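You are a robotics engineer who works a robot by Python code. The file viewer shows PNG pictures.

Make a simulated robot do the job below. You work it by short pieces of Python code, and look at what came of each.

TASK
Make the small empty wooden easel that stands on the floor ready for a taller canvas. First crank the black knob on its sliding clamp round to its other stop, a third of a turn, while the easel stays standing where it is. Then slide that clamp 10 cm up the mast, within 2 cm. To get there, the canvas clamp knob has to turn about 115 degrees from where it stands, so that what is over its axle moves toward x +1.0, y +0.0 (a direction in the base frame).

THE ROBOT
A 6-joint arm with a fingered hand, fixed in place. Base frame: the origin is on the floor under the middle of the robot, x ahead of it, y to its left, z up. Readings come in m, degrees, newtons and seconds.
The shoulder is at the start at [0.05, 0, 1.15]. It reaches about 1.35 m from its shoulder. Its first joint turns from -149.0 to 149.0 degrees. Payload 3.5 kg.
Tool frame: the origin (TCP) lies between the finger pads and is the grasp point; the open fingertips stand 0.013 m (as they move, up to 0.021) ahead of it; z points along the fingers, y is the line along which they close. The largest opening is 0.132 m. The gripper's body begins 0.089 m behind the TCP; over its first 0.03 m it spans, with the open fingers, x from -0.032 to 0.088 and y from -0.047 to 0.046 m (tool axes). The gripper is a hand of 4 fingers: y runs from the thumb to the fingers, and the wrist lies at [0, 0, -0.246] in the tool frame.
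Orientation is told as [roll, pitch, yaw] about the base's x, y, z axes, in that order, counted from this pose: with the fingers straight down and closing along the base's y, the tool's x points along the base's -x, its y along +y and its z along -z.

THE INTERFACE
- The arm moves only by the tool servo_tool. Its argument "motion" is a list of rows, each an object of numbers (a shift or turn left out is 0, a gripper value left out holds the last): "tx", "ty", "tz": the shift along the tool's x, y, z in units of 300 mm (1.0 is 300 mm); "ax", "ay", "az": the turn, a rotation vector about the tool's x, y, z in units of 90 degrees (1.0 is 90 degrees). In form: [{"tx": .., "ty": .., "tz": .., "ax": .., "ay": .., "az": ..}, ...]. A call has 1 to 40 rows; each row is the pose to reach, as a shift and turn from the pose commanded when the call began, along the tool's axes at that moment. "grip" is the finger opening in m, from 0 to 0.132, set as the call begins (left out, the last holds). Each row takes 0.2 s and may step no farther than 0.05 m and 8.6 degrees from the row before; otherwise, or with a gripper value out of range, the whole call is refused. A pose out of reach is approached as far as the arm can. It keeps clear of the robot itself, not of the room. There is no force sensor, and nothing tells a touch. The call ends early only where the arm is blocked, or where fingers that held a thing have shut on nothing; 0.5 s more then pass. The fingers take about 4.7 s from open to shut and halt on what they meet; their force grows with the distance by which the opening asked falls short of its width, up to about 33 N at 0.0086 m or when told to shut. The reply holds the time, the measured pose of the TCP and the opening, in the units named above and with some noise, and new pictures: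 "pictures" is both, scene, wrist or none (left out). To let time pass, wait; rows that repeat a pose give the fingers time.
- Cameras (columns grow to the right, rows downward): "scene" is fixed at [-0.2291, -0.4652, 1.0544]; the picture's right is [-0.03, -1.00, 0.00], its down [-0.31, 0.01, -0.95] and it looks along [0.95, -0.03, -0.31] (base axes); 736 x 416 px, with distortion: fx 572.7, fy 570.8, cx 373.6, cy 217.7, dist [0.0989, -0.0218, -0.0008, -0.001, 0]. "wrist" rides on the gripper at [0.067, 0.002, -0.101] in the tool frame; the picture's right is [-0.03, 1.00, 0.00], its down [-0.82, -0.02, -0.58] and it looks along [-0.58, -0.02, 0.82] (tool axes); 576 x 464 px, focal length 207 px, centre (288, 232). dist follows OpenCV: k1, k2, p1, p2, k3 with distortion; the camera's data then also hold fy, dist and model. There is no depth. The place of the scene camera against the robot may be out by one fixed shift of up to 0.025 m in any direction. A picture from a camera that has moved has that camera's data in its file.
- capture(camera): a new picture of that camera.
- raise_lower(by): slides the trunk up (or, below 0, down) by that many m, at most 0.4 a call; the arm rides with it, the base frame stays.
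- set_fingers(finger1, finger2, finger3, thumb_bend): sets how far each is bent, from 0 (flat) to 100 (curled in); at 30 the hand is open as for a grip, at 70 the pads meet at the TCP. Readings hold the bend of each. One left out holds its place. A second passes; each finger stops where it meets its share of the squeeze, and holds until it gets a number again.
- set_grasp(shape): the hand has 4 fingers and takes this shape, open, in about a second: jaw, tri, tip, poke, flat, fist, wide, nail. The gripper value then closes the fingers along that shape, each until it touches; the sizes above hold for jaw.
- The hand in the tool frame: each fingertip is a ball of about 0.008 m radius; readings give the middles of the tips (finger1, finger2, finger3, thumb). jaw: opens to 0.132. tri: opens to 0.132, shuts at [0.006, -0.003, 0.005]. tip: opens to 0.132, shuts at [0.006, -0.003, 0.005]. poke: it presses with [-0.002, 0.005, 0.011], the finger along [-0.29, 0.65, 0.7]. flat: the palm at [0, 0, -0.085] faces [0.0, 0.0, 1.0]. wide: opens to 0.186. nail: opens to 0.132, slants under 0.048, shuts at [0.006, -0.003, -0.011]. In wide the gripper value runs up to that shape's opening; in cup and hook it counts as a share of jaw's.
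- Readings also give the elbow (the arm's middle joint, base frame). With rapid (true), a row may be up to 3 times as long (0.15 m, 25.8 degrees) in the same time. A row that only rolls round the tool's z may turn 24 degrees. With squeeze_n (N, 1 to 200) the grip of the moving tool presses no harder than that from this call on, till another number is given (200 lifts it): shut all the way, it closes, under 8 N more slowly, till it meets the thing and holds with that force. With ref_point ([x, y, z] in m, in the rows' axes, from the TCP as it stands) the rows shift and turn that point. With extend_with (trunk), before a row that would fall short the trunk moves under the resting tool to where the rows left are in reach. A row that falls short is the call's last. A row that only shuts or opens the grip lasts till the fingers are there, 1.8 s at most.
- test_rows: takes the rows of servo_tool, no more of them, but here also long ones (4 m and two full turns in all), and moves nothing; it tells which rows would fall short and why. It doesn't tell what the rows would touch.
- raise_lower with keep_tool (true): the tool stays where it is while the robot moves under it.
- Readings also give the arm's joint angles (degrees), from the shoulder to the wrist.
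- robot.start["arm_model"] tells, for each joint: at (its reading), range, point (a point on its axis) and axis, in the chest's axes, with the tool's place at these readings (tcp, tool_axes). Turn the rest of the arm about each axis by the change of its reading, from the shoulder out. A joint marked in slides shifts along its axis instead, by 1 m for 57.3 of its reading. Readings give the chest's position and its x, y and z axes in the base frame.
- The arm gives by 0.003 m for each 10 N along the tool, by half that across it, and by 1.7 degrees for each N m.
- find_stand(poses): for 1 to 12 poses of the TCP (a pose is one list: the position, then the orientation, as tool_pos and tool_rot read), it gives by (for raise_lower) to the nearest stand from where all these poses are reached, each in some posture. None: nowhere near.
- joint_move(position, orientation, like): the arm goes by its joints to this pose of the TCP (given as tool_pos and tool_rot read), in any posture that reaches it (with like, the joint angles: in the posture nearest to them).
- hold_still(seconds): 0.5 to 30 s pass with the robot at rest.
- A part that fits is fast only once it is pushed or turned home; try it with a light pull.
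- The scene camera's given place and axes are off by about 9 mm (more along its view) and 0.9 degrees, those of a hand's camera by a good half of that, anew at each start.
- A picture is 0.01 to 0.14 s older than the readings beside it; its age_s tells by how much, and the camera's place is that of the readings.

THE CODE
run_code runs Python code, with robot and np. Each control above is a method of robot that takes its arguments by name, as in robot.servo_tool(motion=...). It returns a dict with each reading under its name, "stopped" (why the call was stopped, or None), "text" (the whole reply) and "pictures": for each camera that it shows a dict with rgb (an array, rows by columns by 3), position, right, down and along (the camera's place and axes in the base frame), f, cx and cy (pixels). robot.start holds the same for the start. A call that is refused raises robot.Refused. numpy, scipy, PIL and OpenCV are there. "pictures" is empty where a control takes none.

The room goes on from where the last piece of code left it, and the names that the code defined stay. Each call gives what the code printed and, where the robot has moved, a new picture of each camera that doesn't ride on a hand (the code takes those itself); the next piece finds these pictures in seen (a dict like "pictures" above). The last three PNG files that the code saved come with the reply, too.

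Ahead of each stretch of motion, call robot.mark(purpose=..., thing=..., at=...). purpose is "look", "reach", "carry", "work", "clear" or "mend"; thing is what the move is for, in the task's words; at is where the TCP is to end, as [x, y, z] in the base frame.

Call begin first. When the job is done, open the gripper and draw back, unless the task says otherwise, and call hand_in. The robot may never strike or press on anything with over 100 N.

Request:
begin()

```text
The code runs in /workdir/runs/start0.
t: 0.0
tool_pos: [0.7321, -0.0811, 0.9032]
tool_rot: [0.0, 0.0, -0.1]
gripper_width: 0.1319
shape: jaw
bend: [30.0, 30.0, 30.0, 30.0]
fingertips: [[0.0177, 0.0735, 0.0051], [-0.0185, 0.0733, 0.0051], [-0.0186, -0.0739, 0.0049], [0.0175, -0.0737, 0.0046]]
joint angles: [6.7, 0.0, 6.2, 5.7, 0.0, -90.0, -96.7]
elbow: [0.633, -0.0707, 1.1529]
trunk travel left (down, up): [-0.815, 0.155]
chest position: [-0.0005, -0.0002, 1.15]
chest axes: [[1.0, -0.0004, 0.0], [0.0004, 1.0, 0.0], [0.0, 0.0, 1.0]]
at 0 s; pictures: scene
```

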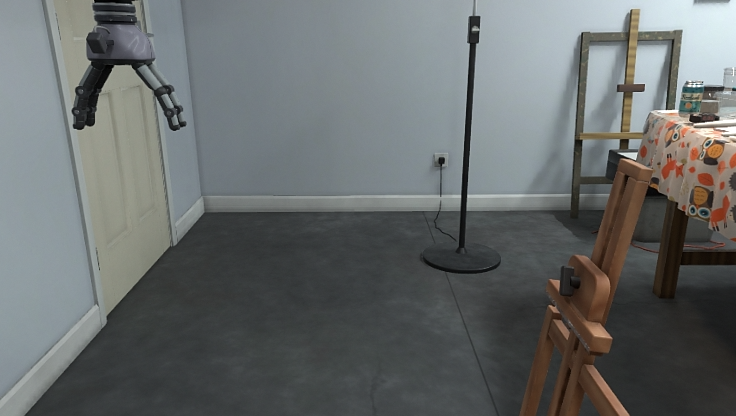

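```python
from PIL import Image
import cv2, json
s=robot.start
print({k:v for k,v in s.items() if k not in('pictures','text')})
for k,v in s['pictures'].items(): print(k,{a:b for a,b in v.items() if a!='rgb'})
r=robot.capture(camera='scene'); S0=r['pictures']['scene']
r=robot.capture(camera='wrist'); W0=r['pictures']['wrist']
print({a:b for a,b in W0.items() if a!='rgb'})
Image.fromarray(S0['rgb']).crop((490,140,700,416)).resize((840,1104),Image.LANCZOS).save('a.png')
Image.fromarray(W0['rgb']).resize((1152,928),Image.LANCZOS).save('b.png')
```

```text
{'stopped': None, 't': 0.0, 'tool_pos': [0.7321, -0.0811, 0.9032], 'tool_rot': [0.0, 0.0, -0.1], 'gripper_width': 0.1319, 'shape': 'jaw', 'bend': [30.0, 30.0, 30.0, 30.0], 'fingertips': [[0.0177, 0.0735, 0.0051], [-0.0185, 0.0733, 0.0051], [-0.0186, -0.0739, 0.0049], [0.0175, -0.0737, 0.0046]], 'joint angles': [6.7, 0.0, 6.2, 5.7, 0.0, -90.0, -96.7], 'elbow': [0.633, -0.0707, 1.1529], 'trunk travel left (down, up)': [-0.815, 0.155], 'chest position': [-0.0005, -0.0002, 1.15], 'chest axes': [[1.0, -0.0004, 0.0], [0.0004, 1.0, 0.0], [0.0, 0.0, 1.0]], 'arm_model': {'at': [6.74, 0.0, 6.21, 5.66, 0.0, -89.99, -96.71], 'range': [[-147.0, 147.0], [0.0, 0.0], [0.0, 18.0], [0.0, 18.0], [-164.0, 164.0], [-115.0, 115.0], [-172.0, 172.0]], 'point': [[0.05, 0.0, -0.11], [0.05, 0.0, 0.0], [0.5151, -0.055, 0.0], [0.6331, -0.0689, 0.0], [0.6331, -0.0689, 0.0], [0.7324, -0.0806, 0.0], [0.7324, -0.0806, -0.065]], 'axis': [[0.0, 0.0, -1.0], [0.0, 0.0, 0.0], [0.9931, -0.1173, 0.0], [0.9931, -0.1173, 0.0], [0.9931, -0.1173, 0.0], [-0.1173, -0.9931, 0.0], [0.0002, -0.0001, -1.0]], 'slides': [False, False, True, True, False, False, False], 'tcp': [0.7324, -0.0806, -0.2463], 'tool_axes': [[-1.0, 0.0004, -0.0002], [0.0004, 1.0, -0.0001], [0.0002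, -0.0001, -1.0]]}}
scene {'position': array([-0.2291, -0.4652,  1.0544]), 'right': array([-0.0293, -0.9996,  0.    ]), 'down': array([-0.3093,  0.0091, -0.9509]), 'along': array([ 0.9505, -0.0279, -0.3094]), 'f': 572.7, 'cx': 373.6, 'cy': 217.7, 'fy': 570.8, 'dist': array([ 0.0989, -0.0218, -0.0008, -0.001 ,  0.    ]), 'model': 'radial', 'age_s': 0.101}
wrist {'position': array([ 0.6656, -0.08  ,  1.0029]), 'right': array([ 2.680e-02,  9.997e-01, -6.000e-04]), 'down': array([ 0.8168, -0.0215,  0.5765]), 'along': array([ 0.5763, -0.0159, -0.8171]), 'f': 207.3, 'cx': 288.0, 'cy': 232.0, 'age_s': 0.028}
{'position': array([ 0.6656, -0.08  ,  1.0029]), 'right': array([ 2.680e-02,  9.997e-01, -6.000e-04]), 'down': array([ 0.8168, -0.0215,  0.5765]), 'along': array([ 0.5763, -0.0159, -0.8171]), 'f': 207.3, 'cx': 288.0, 'cy': 232.0, 'age_s': 0.028}
at 0 s; pictures: a.png, b.png
```

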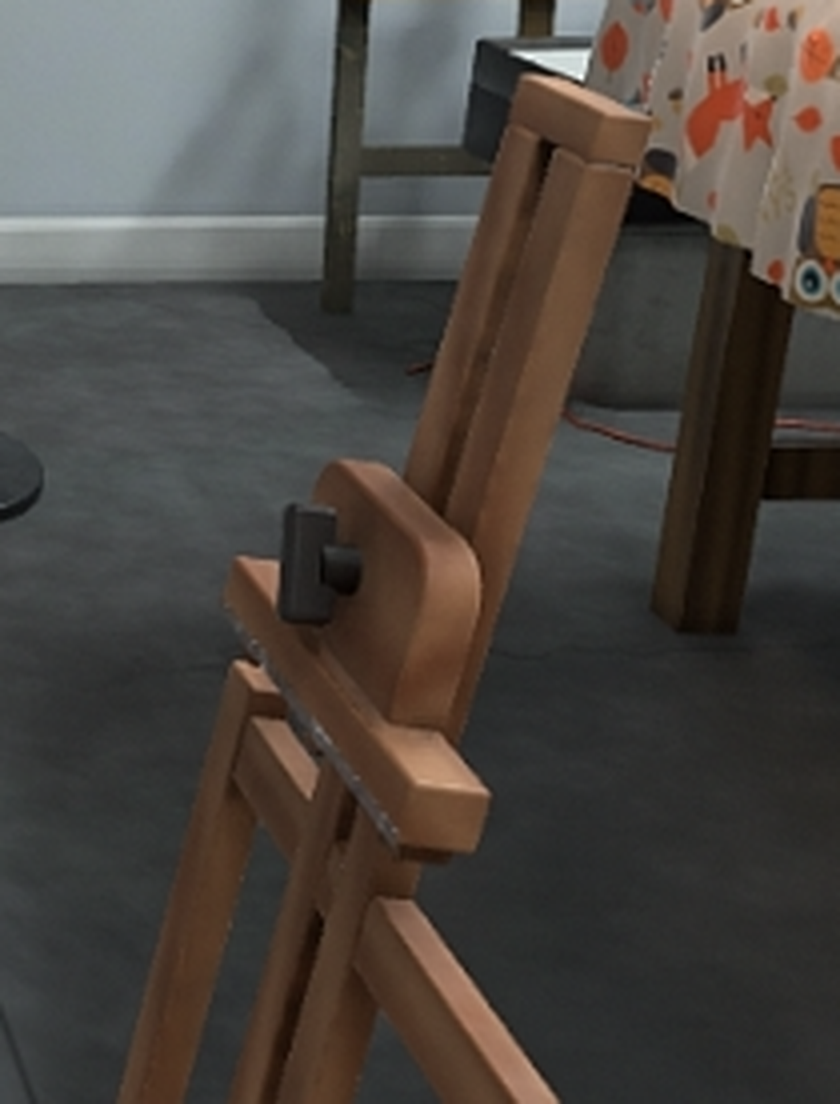

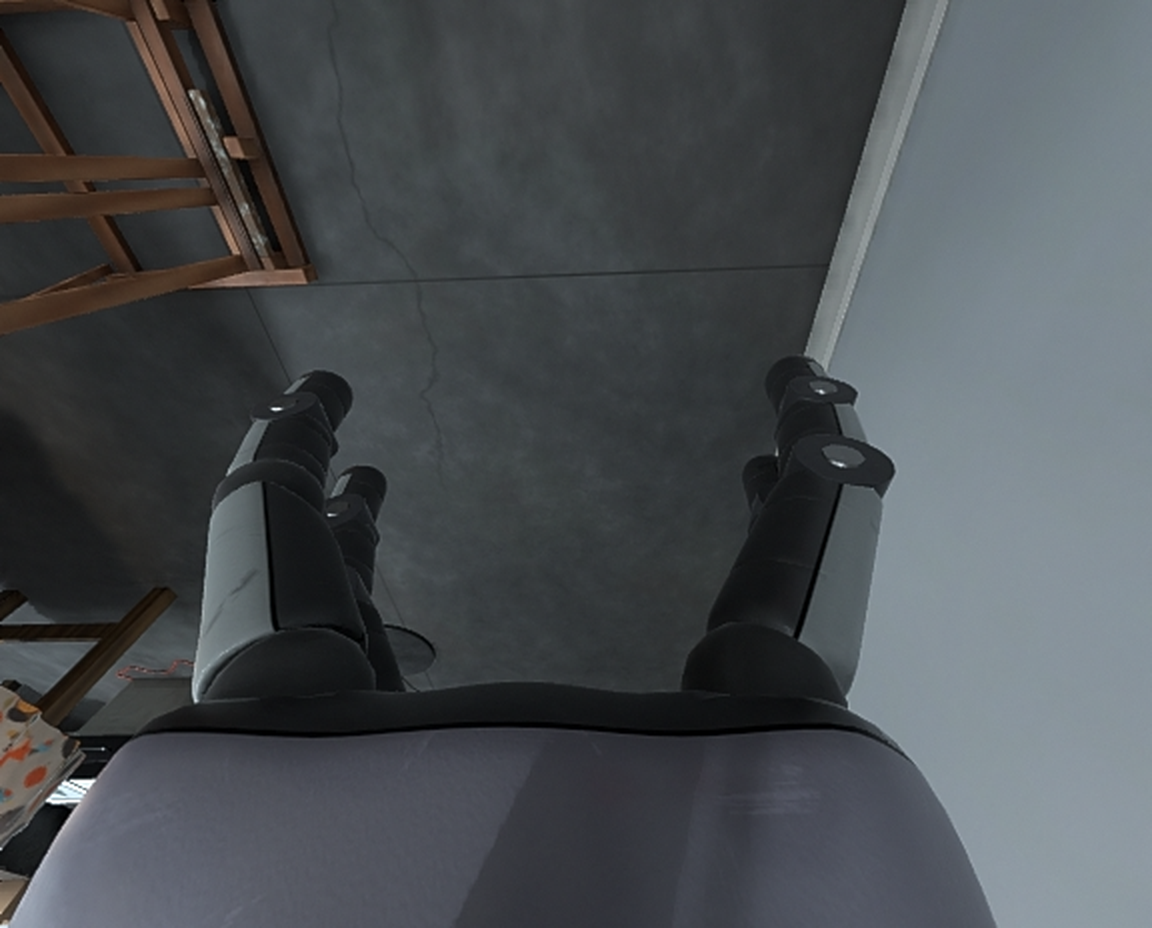

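```python
from scipy.spatial.transform import Rotation as Rot
np.set_printoptions(precision=4,suppress=True)
def ray(P,u,v):
    if 'dist' in P:
        K=np.array([[P['f'],0,P['cx']],[0,P['fy'],P['cy']],[0,0,1]])
        x,y=cv2.undistortPoints(np.array([[[u,v]]],float),K,np.array(P['dist']))[0,0]
    else: x,y=(u-P['cx'])/P['f'],(v-P['cy'])/P['f']
    d=x*np.array(P['right'])+y*np.array(P['down'])+np.array(P['along'])
    return np.array(P['position']),d/np.linalg.norm(d)
def proj(P,X):
    X=np.atleast_2d(X)-P['position']
    c=np.stack([X@P['right'],X@P['down'],X@P['along']],1)
    if 'dist' in P:
        K=np.array([[P['f'],0,P['cx']],[0,P['fy'],P['cy']],[0,0,1]])
        return cv2.projectPoints(c,np.zeros(3),np.zeros(3),K,np.array(P['dist']))[0][:,0]
    return np.stack([P['cx']+P['f']*c[:,0]/c[:,2],P['cy']+P['f']*c[:,1]/c[:,2]],1)
def onz(P,u,v,z):
    o,d=ray(P,u,v); return o+d*(z-o[2])/d[2]
def tri(L):
    A=np.zeros((3,3));b=np.zeros(3)
    for P,u,v in L:
        o,d=ray(P,u,v);M=np.eye(3)-np.outer(d,d);A+=M;b+=M@o
    X=np.linalg.solve(A,b)
    return X,[ (proj(P,X)[0]-[u,v]) for P,u,v in L]
for p in [(310,268),(190,288),(210,0),(305,262),(135,270),(0,35)]:
    print(p,onz(W0,p[0]/2,p[1]/2,0.03))
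o,d=ray(S0,567,281)
for x in [0.4,0.5,0.6,0.7,0.8]: print(o+d*(x-o[0])/d[0])
Image.fromarray(W0['rgb']).crop((0,0,200,200)).resize((1000,1000),Image.LANCZOS).save('b.png')
Image.fromarray(S0['rgb']).crop((535,245,625,365)).resize((900,1200),Image.BICUBIC).save('a.png')
```

```text
(310, 268) [ 0.8201 -0.658   0.03  ]
(190, 288) [ 0.8532 -0.9394  0.03  ]
(210, 0) [ 0.425  -0.6619  0.03  ]
(305, 262) [ 0.8082 -0.664   0.03  ]
(135, 270) [ 0.8139 -1.0377  0.03  ]
(0, 35) [ 0.4548 -1.0321  0.03  ]
[ 0.4    -0.7156  0.7673]
[ 0.5    -0.7554  0.7217]
[ 0.6    -0.7952  0.676 ]
[ 0.7    -0.835   0.6304]
[ 0.8    -0.8748  0.5848]
at 0 s; pictures: b.png, a.png
```

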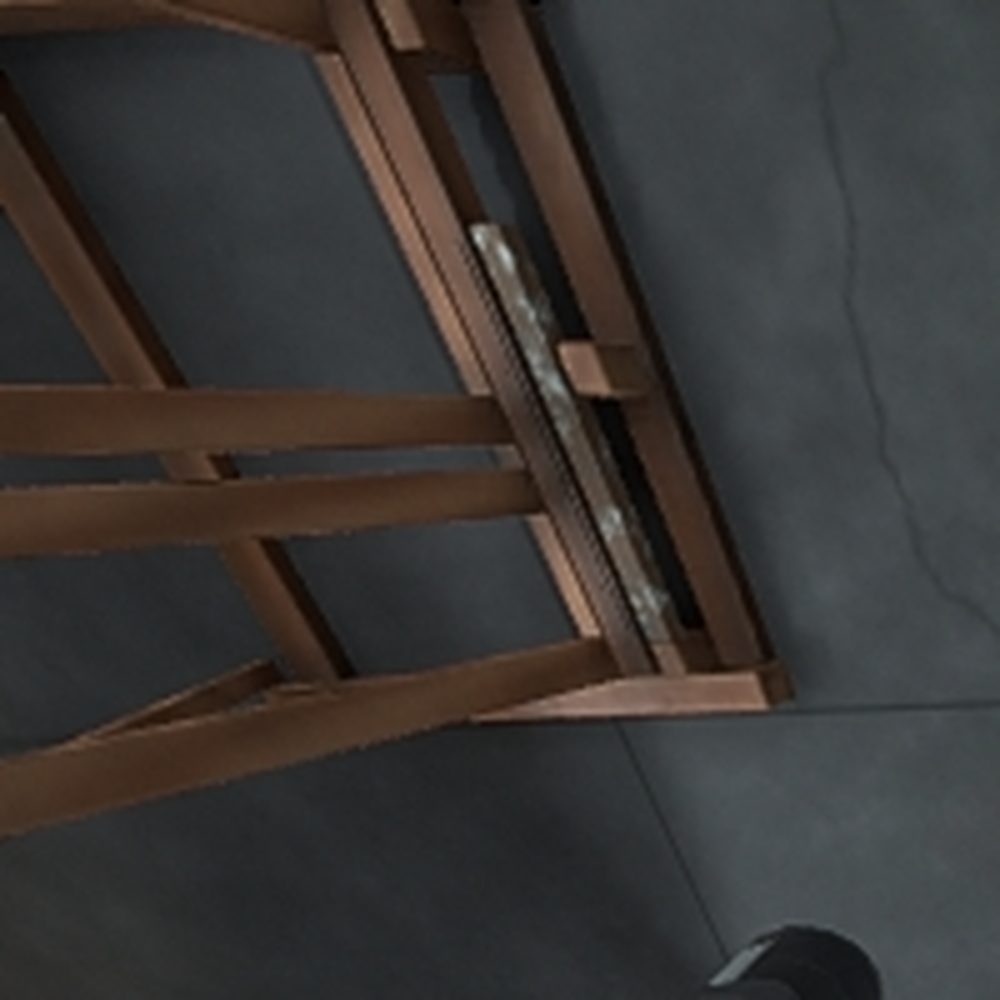

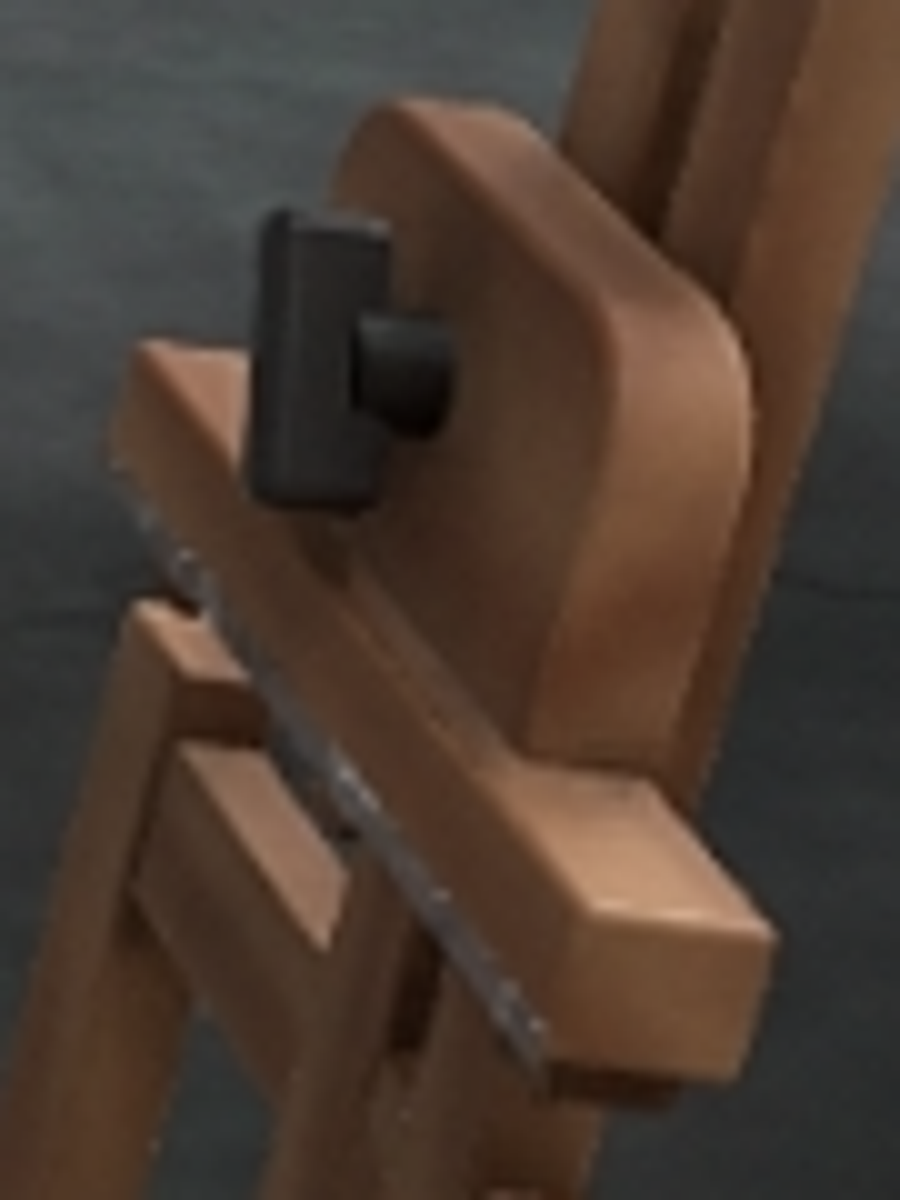

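```python
def onx(P,u,v,x):
    o,d=ray(P,u,v); return o+d*(x-o[0])/d[0]
# mast slot in scene
a=onx(S0,490+548/4,140+150/4,0.62); b=onx(S0,490+272/4,140+1100/4,0.62)
print(a,b,np.degrees(np.arctan2(b[1]-a[1],a[2]-b[2])))
# plane intersection with wrist picture's slot line
def plane(P,p,q):
    o,d1=ray(P,*p);_,d2=ray(P,*q);n=np.cross(d1,d2);n/=np.linalg.norm(n);return n,n@o
n2,c2=plane(W0,(0,472/5),(520/5,458/5))
for p in [(490+548/4,140+150/4),(490+272/4,140+1100/4)]:
    o,d=ray(S0,*p); print(o+d*(c2-n2@o)/(n2@d))
R0=np.diag([-1.,1,-1])
def Rof(rpy): return Rot.from_euler('xyz',rpy,degrees=True).as_matrix()@R0
def rpyof(R): return Rot.from_matrix(R@R0.T).as_euler('xyz',degrees=True)
print(robot.test_rows(motion=[{'tz':0.1},{'tz':0.2},{'tz':0.33},{'tz':1.0}])['text'])
print(robot.test_rows(motion=[{'tz':-0.1},{'tz':-0.2},{'tz':-0.33}])['text'])
```

```text
[ 0.62   -0.8754  0.8386] [ 0.62   -0.8113  0.4126] 8.561177610824442
[ 0.6622 -0.8958  0.8279]
[ 0.6639 -0.8292  0.3795]
would fall short: row 1, 2, 3, 4 (row 1: the arm can't take that pose from this posture; short by 0.03 m and 0.0 degrees; the last pose is in reach with the trunk moved by -0.3 m; with extend_with the robot looks for a place from which the rows are in reach)
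fingertips at the last pose, as now bent (base frame): [[0.715, -0.007, 0.598], [0.751, -0.007, 0.598], [0.75, -0.155, 0.598], [0.714, -0.155, 0.598]]
would fall short: row 1, 2, 3 (row 1: the arm can't take that pose from this posture; short by 0.03 m and 0.0 degrees; the last pose is in reach with the trunk moved by 0.1 m; with extend_with the robot looks for a place from which the rows are in reach)
fingertips at the last pose, as now bent (base frame): [[0.714, -0.007, 0.997], [0.75, -0.007, 0.997], [0.75, -0.155, 0.997], [0.714, -0.155, 0.997]]
at 0 s; pictures: scene
```

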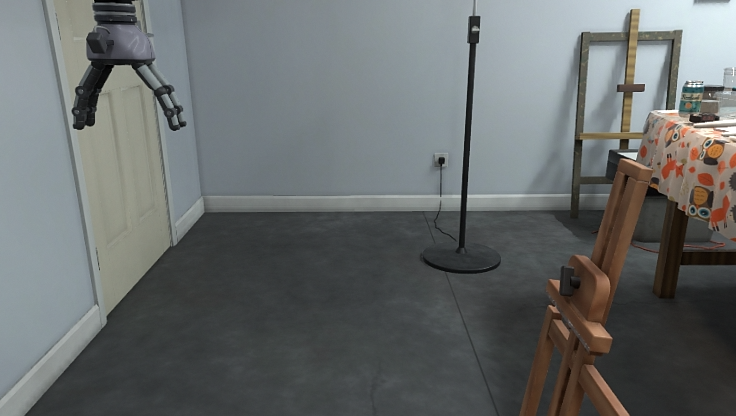

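```python
lean=np.radians(8.5)
def frame(lean,yaw=0):
    Rz=Rot.from_euler('z',yaw).as_matrix()
    return Rz@np.array([1.,0,0]),Rz@np.array([0,np.cos(lean),np.sin(lean)]),Rz@np.array([0,-np.sin(lean),np.cos(lean)])
ex,en,eu=frame(lean)
def onpl(P,u,v,p,n):
    o,d=ray(P,u,v); return o+d*((p-o)@n)/(d@n)
c=lambda x,y:(535+x/10-0.5,245+y/10-0.5)
K0=onx(S0,*c(265,355),0.64);print(K0)
for p in [(275,212),(255,497),(290,225),(275,500)]:
    q=onpl(S0,*c(*p),K0,en)-K0;print(p,q@ex,q@eu)
print(onx(S0,*c(425,378),0.64)-K0)
am=robot.start['arm_model']
def fk(q,h):
    T=np.eye(4);T[:3,:3]=np.array(am['tool_axes']).T;T[:3,3]=am['tcp']
    for i in reversed(range(7)):
        dq=np.radians(q[i]-am['at'][i]);ax=np.array(am['axis'][i]);p=np.array(am['point'][i]);M=np.eye(4)
        if am['slides'][i]: M[:3,3]=ax*dq
        else:
            M[:3,:3]=Rot.from_rotvec(ax*dq).as_matrix();M[:3,3]=p-M[:3,:3]@p
        T=M@T
    T[2,3]+=h;return T
from scipy.optimize import least_squares
def ik(p,R,q0,h0):
    def un(x): return [x[0],0,x[1],x[1],x[2],x[3],x[4]],x[5]
    def f(x):
        T=fk(*un(x));return np.r_[T[:3,3]-p,Rot.from_matrix(T[:3,:3]@R.T).as_rotvec()*0.3]
    s=least_squares(f,[q0[0],q0[2],q0[4],q0[5],q0[6],h0],x_scale=[57,57,57,57,57,1]);q,h=un(s.x);return np.array(q),h,s.cost
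def Rtool(ang,fr=None):
    ex_,en_,eu_=fr if fr is not None else (ex,en,eu)
    a=np.radians(ang);x=np.cos(a)*eu_+np.sin(a)*ex_;z=-en_
    return np.stack([x,np.cross(z,x),z],1)
for ang in [-200,-180,-140,-90,-60,-20,0,40,95,160]:
    print(ang,ik(K0,Rtool(ang),[45,0,9,9,-78,-45,0],0.7))
```

```text
[ 0.64   -0.8011  0.6597]
(275, 212) 0.010432458986253113 0.021457269274870558
(255, 497) -0.010175138636714265 -0.021179669215168707
(290, 225) 0.0036780010934512886 0.02198666158155669
(275, 500) -0.01752409508653685 -0.018150017294065
[ 0.     -0.0267 -0.0043]
-200 (array([ 43.3804,   0.    ,   9.5037,   9.5037, -78.375 , -47.2173,
        12.0487]), np.float64(0.6961359709834959), np.float64(2.1539726220772813e-25))
-180 (array([ 43.3799,   0.    ,   9.5039,   9.5039, -78.3751, -47.2178,
        -7.9512]), np.float64(0.6961442649677585), np.float64(5.128815786934323e-27))
-140 (array([ 43.3786,   0.    ,   9.5045,   9.5045, -78.3753, -47.2191,
       -47.9508]), np.float64(0.6961473971034876), np.float64(6.165199809587332e-23))
-90 (array([ 43.3771,   0.    ,   9.505 ,   9.505 , -78.3756, -47.2205,
       -97.9504]), np.float64(0.6961263272249568), np.float64(1.6609484052079686e-19))
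-60 (array([  43.3767,    0.    ,    9.505 ,    9.505 ,  -78.3756,  -47.2209,
       -127.9503]), np.float64(0.6961059934469502), np.float64(3.1557257840606637e-18))
-20 (array([  43.3771,    0.    ,    9.5047,    9.5047,  -78.3756,  -47.2205,
       -167.9504]), np.float64(0.6960808307822666), np.float64(5.504380780591501e-20))
0 (array([ 43.3776,   0.    ,   9.5045,   9.5045, -78.3755, -47.2201,
       172.0495]), np.float64(0.6960725368569445), np.float64(3.414268817402559e-21))
40 (array([ 43.3789,   0.    ,   9.5039,   9.5039, -78.3752, -47.2188,
       132.0491]), np.float64(0.6960694049192216), np.float64(6.39105362067504e-17))
95 (array([ 43.3804,   0.    ,   9.5034,   9.5034, -78.375 , -47.2173,
        77.0487]), np.float64(0.6960936686982327), np.float64(1.4962723463635847e-20))
160 (array([ 43.3804,   0.    ,   9.5037,   9.5037, -78.375 , -47.2173,
        12.0487]), np.float64(0.6961359709834435), np.float64(1.998144300929967e-25))
at 0 s; pictures: none, as the robot has not moved
```

```python
def show(r): print({k:r[k] for k in ['t','stopped','tool_pos','tool_rot','gripper_width','joint angles','chest position','fingertips']})
def rows_from(Tc,Ts):
    out=[]
    for T in Ts:
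        D=np.linalg.inv(Tc)@T;t=D[:3,3]/0.3;a=Rot.from_matrix(D[:3,:3]).as_rotvec(degrees=True)/90
        out.append(dict(tx=float(t[0]),ty=float(t[1]),tz=float(t[2]),ax=float(a[0]),ay=float(a[1]),az=float(a[2])))
    return out
def mkT(p,R):
    T=np.eye(4);T[:3,:3]=R;T[:3,3]=p;return T
q0=np.array(am['at'])
q1,h1,_=ik(K0+0.12*en,Rtool(205),[45,0,9,9,-78,-45,-30],0.7)
print(q1,h1,fk(q1,0.75)[:3,3])
robot.mark(purpose='reach',thing='canvas clamp knob',at=[float(x) for x in fk(q1,0.75)[:3,3]])
r=robot.raise_lower(by=-0.4);show(r)
N=24
ss=[(1-np.cos(np.pi*i/N))/2 for i in range(1,N+1)]
Ts=[fk(q0+(q1-q0)*s,0.75) for s in ss]
Tc=fk(q0,0.75)
rows=rows_from(Tc,Ts)
print(max(np.linalg.norm(a[:3,3]-b[:3,3]) for a,b in zip(Ts,Ts[1:])))
t=robot.test_rows(motion=rows)['text'];print(t)
if 'would fall short' not in t:
    r=robot.servo_tool(motion=rows,grip=0.06,pictures='both');show(r);Tc=Ts[-1]
    W1=r['pictures']['wrist'];S1=r['pictures']['scene'];r1=r
    Image.fromarray(W1['rgb']).resize((1152,928),Image.LANCZOS).save('b.png')
```

```text
[ 36.6416   0.       7.3147   7.3147 -79.4439 -53.831  -31.2728] 0.7138853374319263 [ 0.64   -0.6824  0.7135]
{'t': 4.9, 'stopped': None, 'tool_pos': [0.731, -0.0812, 0.5027], 'tool_rot': [0.0, 0.0, -0.1], 'gripper_width': 0.1319, 'joint angles': [6.7, 0.0, 6.2, 5.6, 0.0, -90.0, -96.7], 'chest position': [-0.001, 0.0004, 0.7496], 'fingertips': [[0.0177, 0.0735, 0.0051], [-0.0185, 0.0733, 0.0051], [-0.0186, -0.0739, 0.0049], [0.0175, -0.0737, 0.0046]]}
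0.045230574906514096
every row is in reach
fingertips at the last pose, as now bent (base frame): [[0.699, -0.68, 0.665], [0.715, -0.685, 0.697], [0.581, -0.694, 0.759], [0.565, -0.69, 0.727]]
{'t': 9.9, 'stopped': None, 'tool_pos': [0.6403, -0.6816, 0.713], 'tool_rot': [-70.1, -63.7, -17.7], 'gripper_width': 0.0595, 'joint angles': [36.6, 0.0, 7.5, 7.1, -79.2, -53.7, -31.5], 'chest position': [-0.0007, -0.0005, 0.7489], 'fingertips': [[0.0181, 0.0377, 0.0046], [-0.0169, 0.039, 0.0051], [-0.0184, -0.0376, 0.0052], [0.0181, -0.0378, 0.0056]]}
at 10 s; pictures: scene, b.png
```

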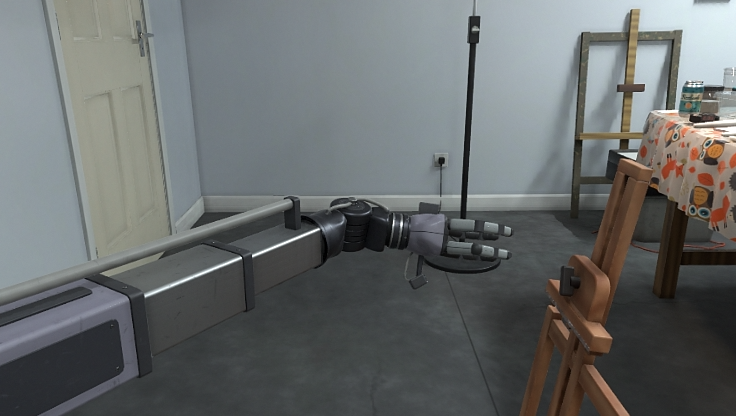

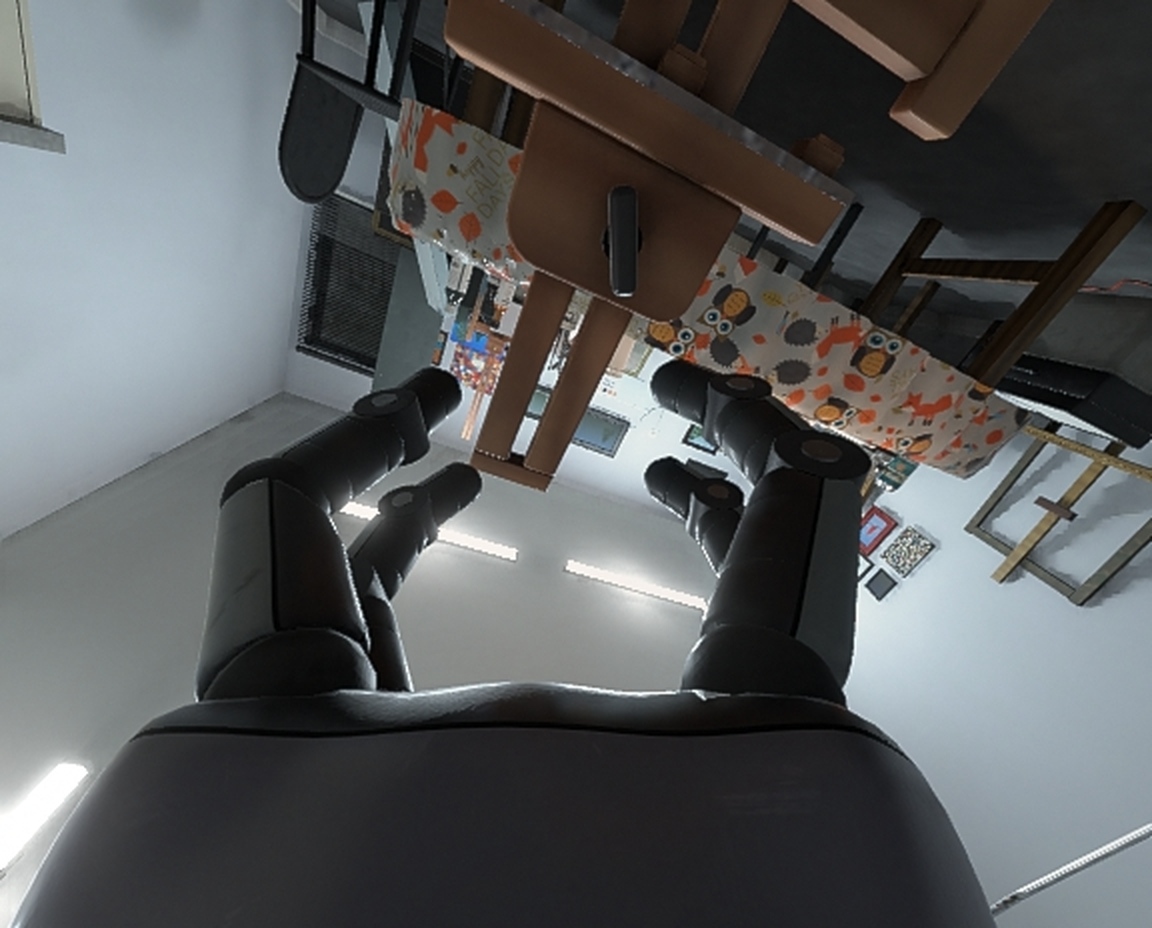

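```python
from PIL import ImageDraw
def avgcap(cam,n=6):
    L=[robot.capture(camera=cam)['pictures'][cam] for _ in range(n)]
    P=dict(L[0]);P['rgb']=np.mean([l['rgb'] for l in L],0).round().astype(np.uint8)
    for k in['position','right','down','along']:P[k]=np.mean([l[k] for l in L],0)
    return P
def crop(P,box,sc,name,pts=None,gam=0.7,step=10):
    im=(255*(P['rgb']/255.)**gam).astype(np.uint8)
    I=Image.fromarray(im).crop(box).resize(((box[2]-box[0])*sc,(box[3]-box[1])*sc),Image.BICUBIC);d=ImageDraw.Draw(I)
    for u in range((box[0]//step+1)*step,box[2],step):
        x=(u+.5-box[0])*sc;d.line([x,0,x,8],fill='yellow');d.text((x-8,9),str(u),fill='yellow')
    for v in range((box[1]//step+1)*step,box[3],step):
        y=(v+.5-box[1])*sc;d.line([0,y,8,y],fill='yellow');d.text((10,y-5),str(v),fill='yellow')
    if pts is not None:
        for u,v in proj(P,np.array(pts)):
            x=(u+.5-box[0])*sc;y=(v+.5-box[1])*sc;d.ellipse([x-2,y-2,x+2,y+2],fill='lime')
    I.save(name)
def Tof(r): return mkT(r['tool_pos'],Rof(r['tool_rot']))
def tips(r): T=Tof(r);return np.array(r['fingertips'])@T[:3,:3].T+T[:3,3]
W1=avgcap('wrist',3);S1=avgcap('scene',3)
print(tri([(W1,312,120.5),(S1,*c(265,355))]))
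crop(W1,(205,0,445,260),5,'a.png',tips(r1))
crop(S1,(460,150,670,370),6,'b.png',tips(r1))
```

```text
(array([ 0.6495, -0.8053,  0.6508]), [array([-0.1619,  4.7552]), array([0.1405, 2.4906])])
at 10 s; pictures: a.png, b.png
```

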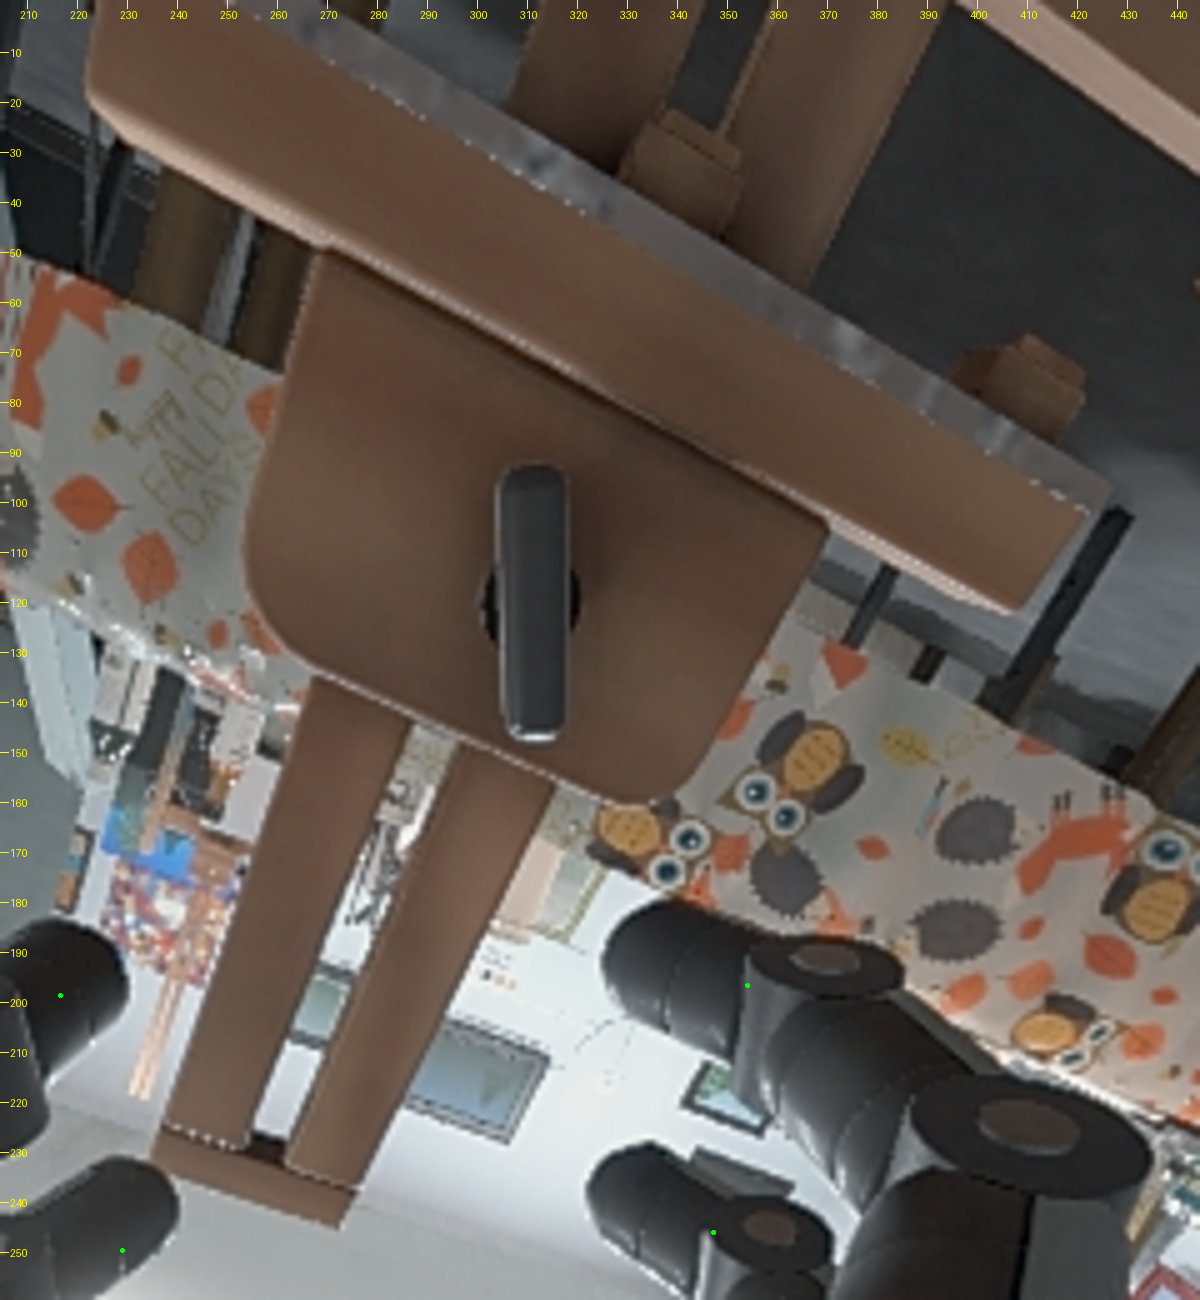

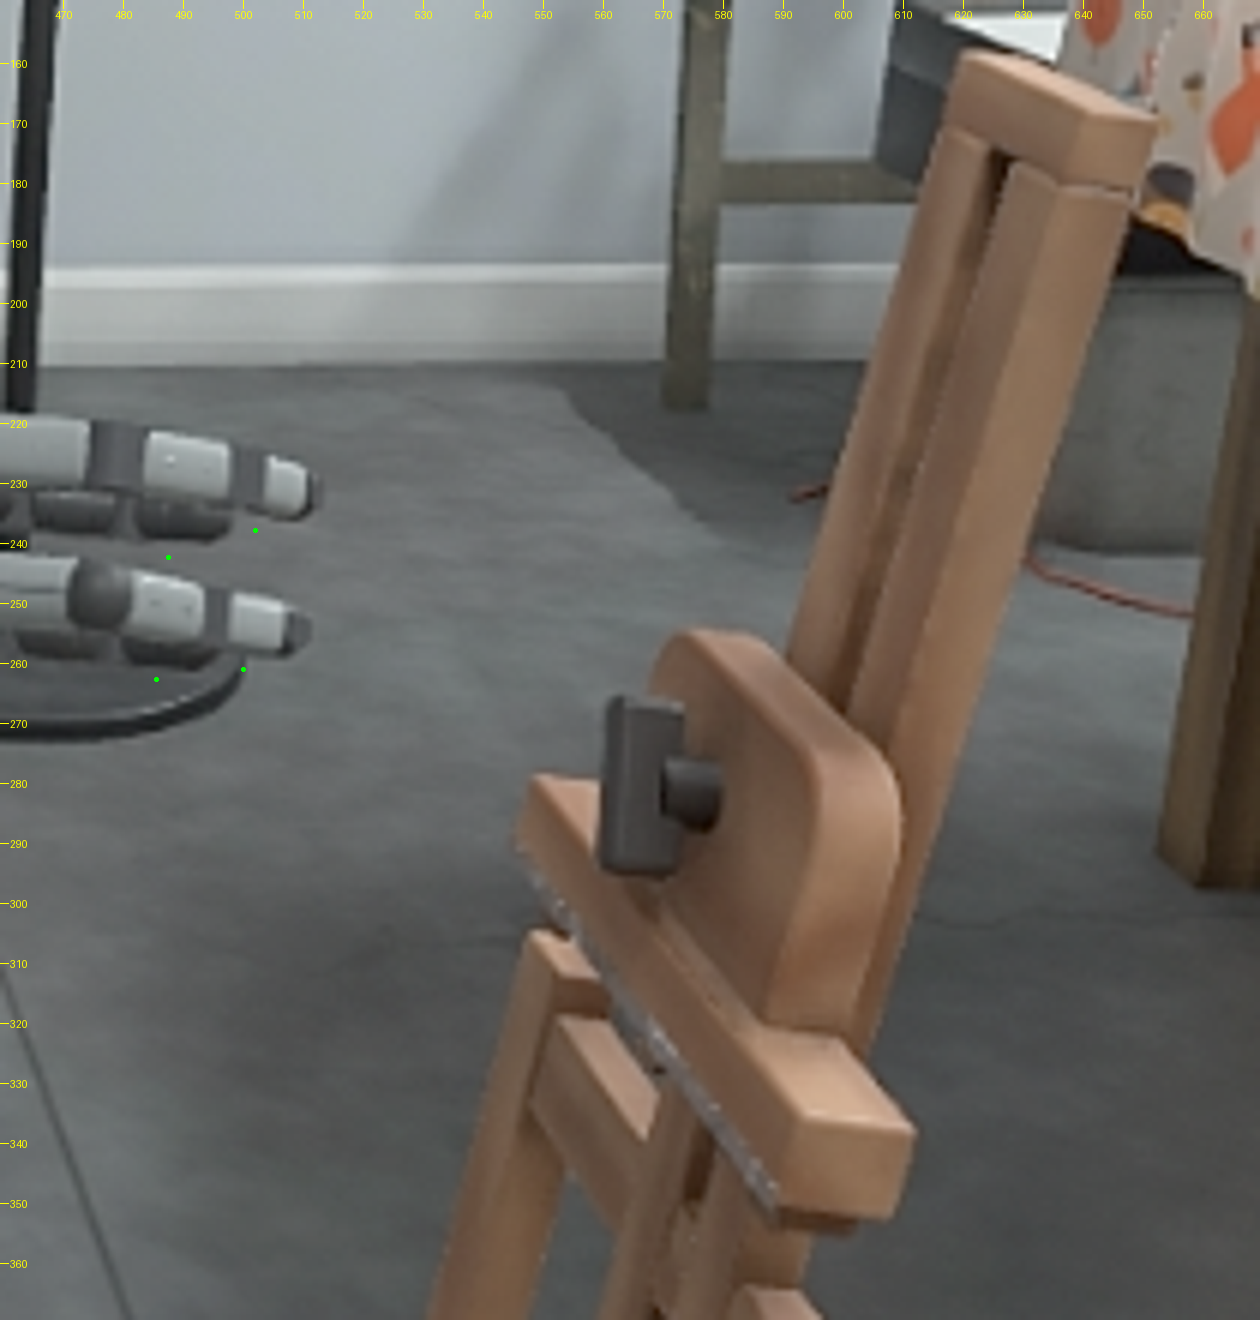

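```python
def multi(items,name,sc=8):
    ims=[]
    for P,box,pts in items:
        crop(P,box,sc,'/tmp/t.png',pts,gam=0.55);ims.append(Image.open('/tmp/t.png').copy())
    I=Image.new('RGB',(sum(i.width for i in ims),max(i.height for i in ims)));x=0
    for i in ims:I.paste(i,(x,0));x+=i.width
    I.save(name)
t0=tips(robot.start);t1=tips(r1)
multi([(W0,(135,175,205,270),t0),(W0,(360,170,430,265),t0)],'a.png',9)
multi([(W1,(190,175,260,270),t1),(W1,(310,170,380,265),t1)],'b.png',9)
multi([(S0,(62,95,107,145),t0),(S0,(155,95,200,145),t0),(S1,(475,215,520,270),t1)],'c.png',11)
print(proj(S0,t0),proj(S1,t1))
```

```text
[[ 67.0582 130.0221]
 [ 77.8963 126.4732]
 [170.699  127.0754]
 [163.6041 130.4228]] [[485.5604 262.7572]
 [487.6042 242.4551]
 [502.0322 237.9608]
 [500.1572 261.0151]]
at 10 s; pictures: b.png, t.png, c.png
```

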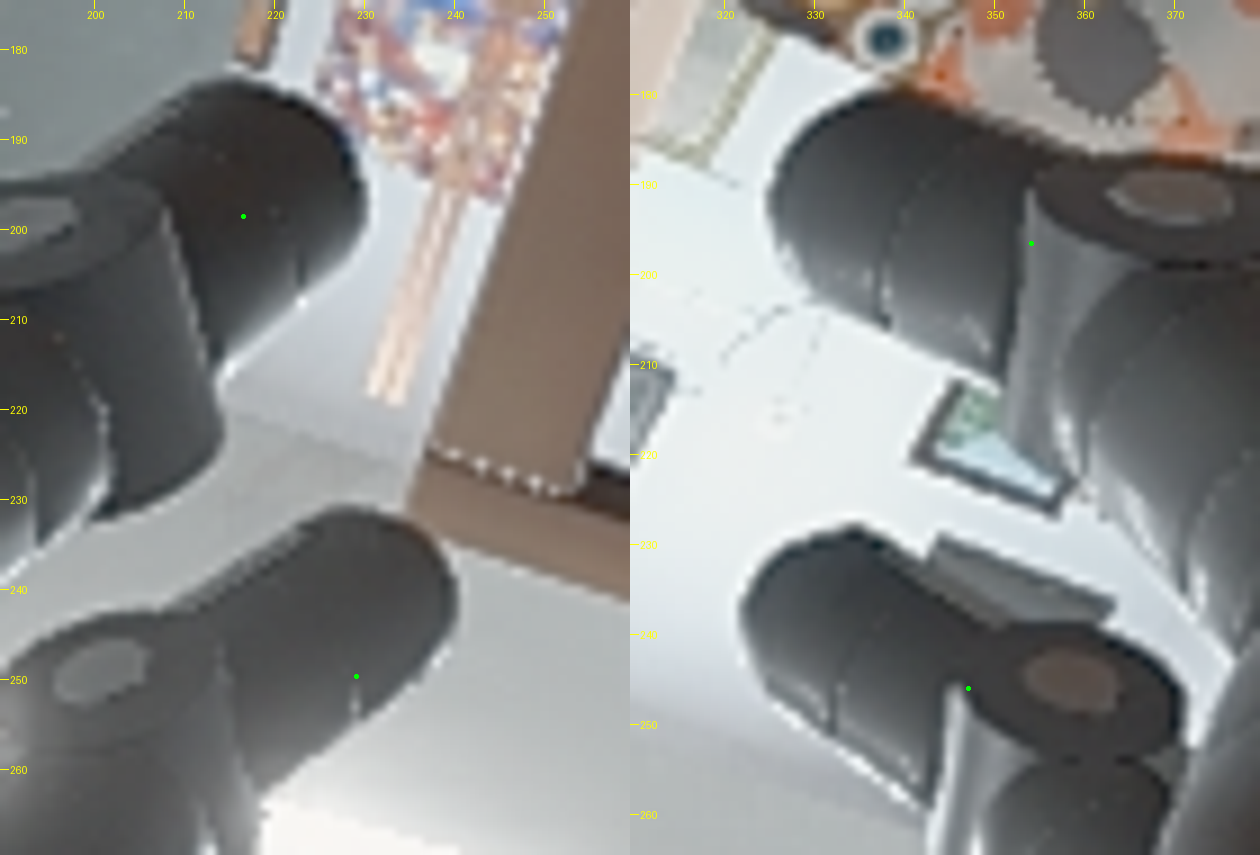

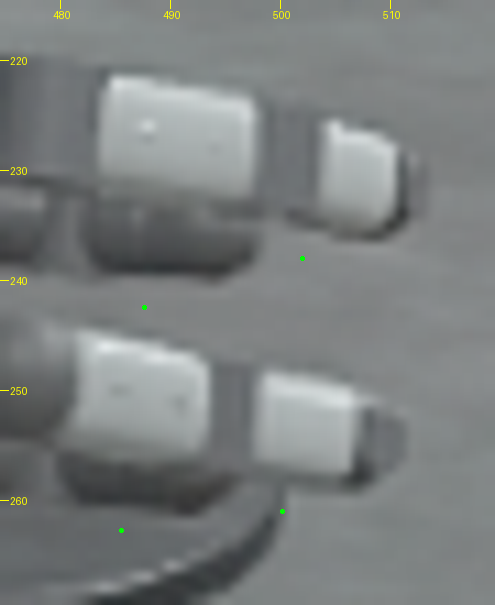

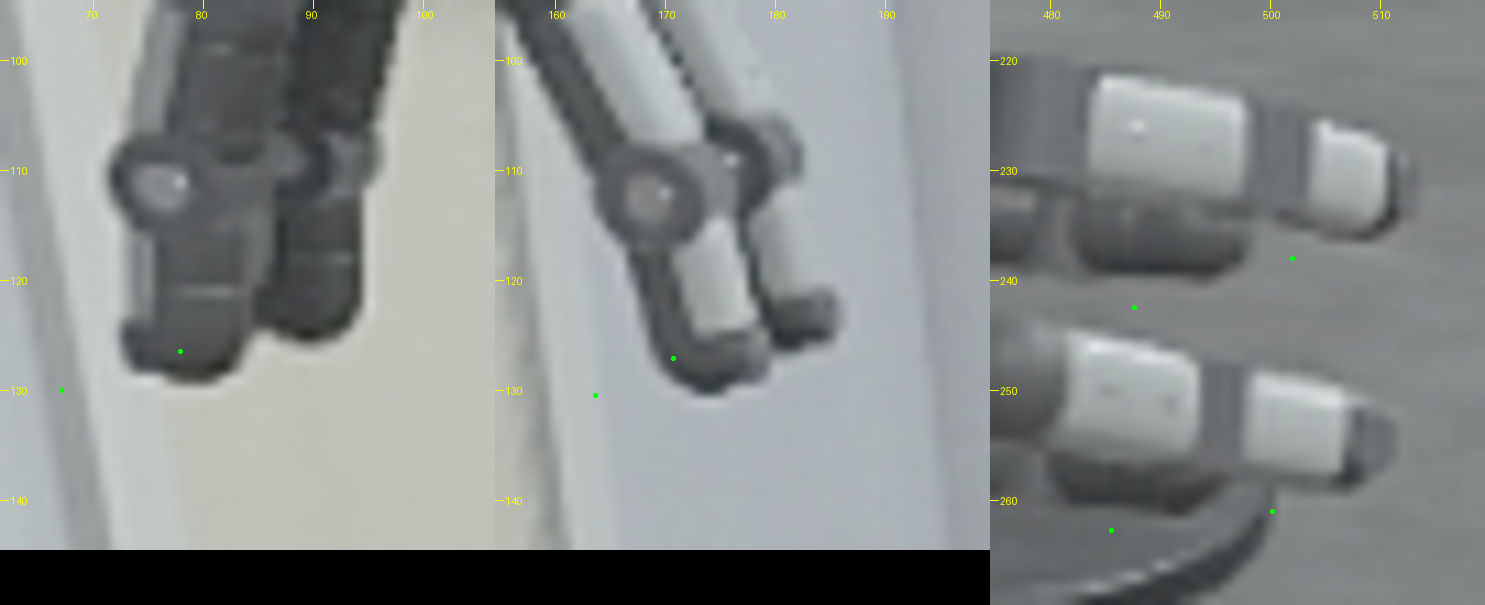

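```python
crop(W1,(440,85,576,315),6,'a.png')
crop(S1,(555,0,736,310),5,'b.png')
```

```text
at 10 s; pictures: a.png, b.png
```

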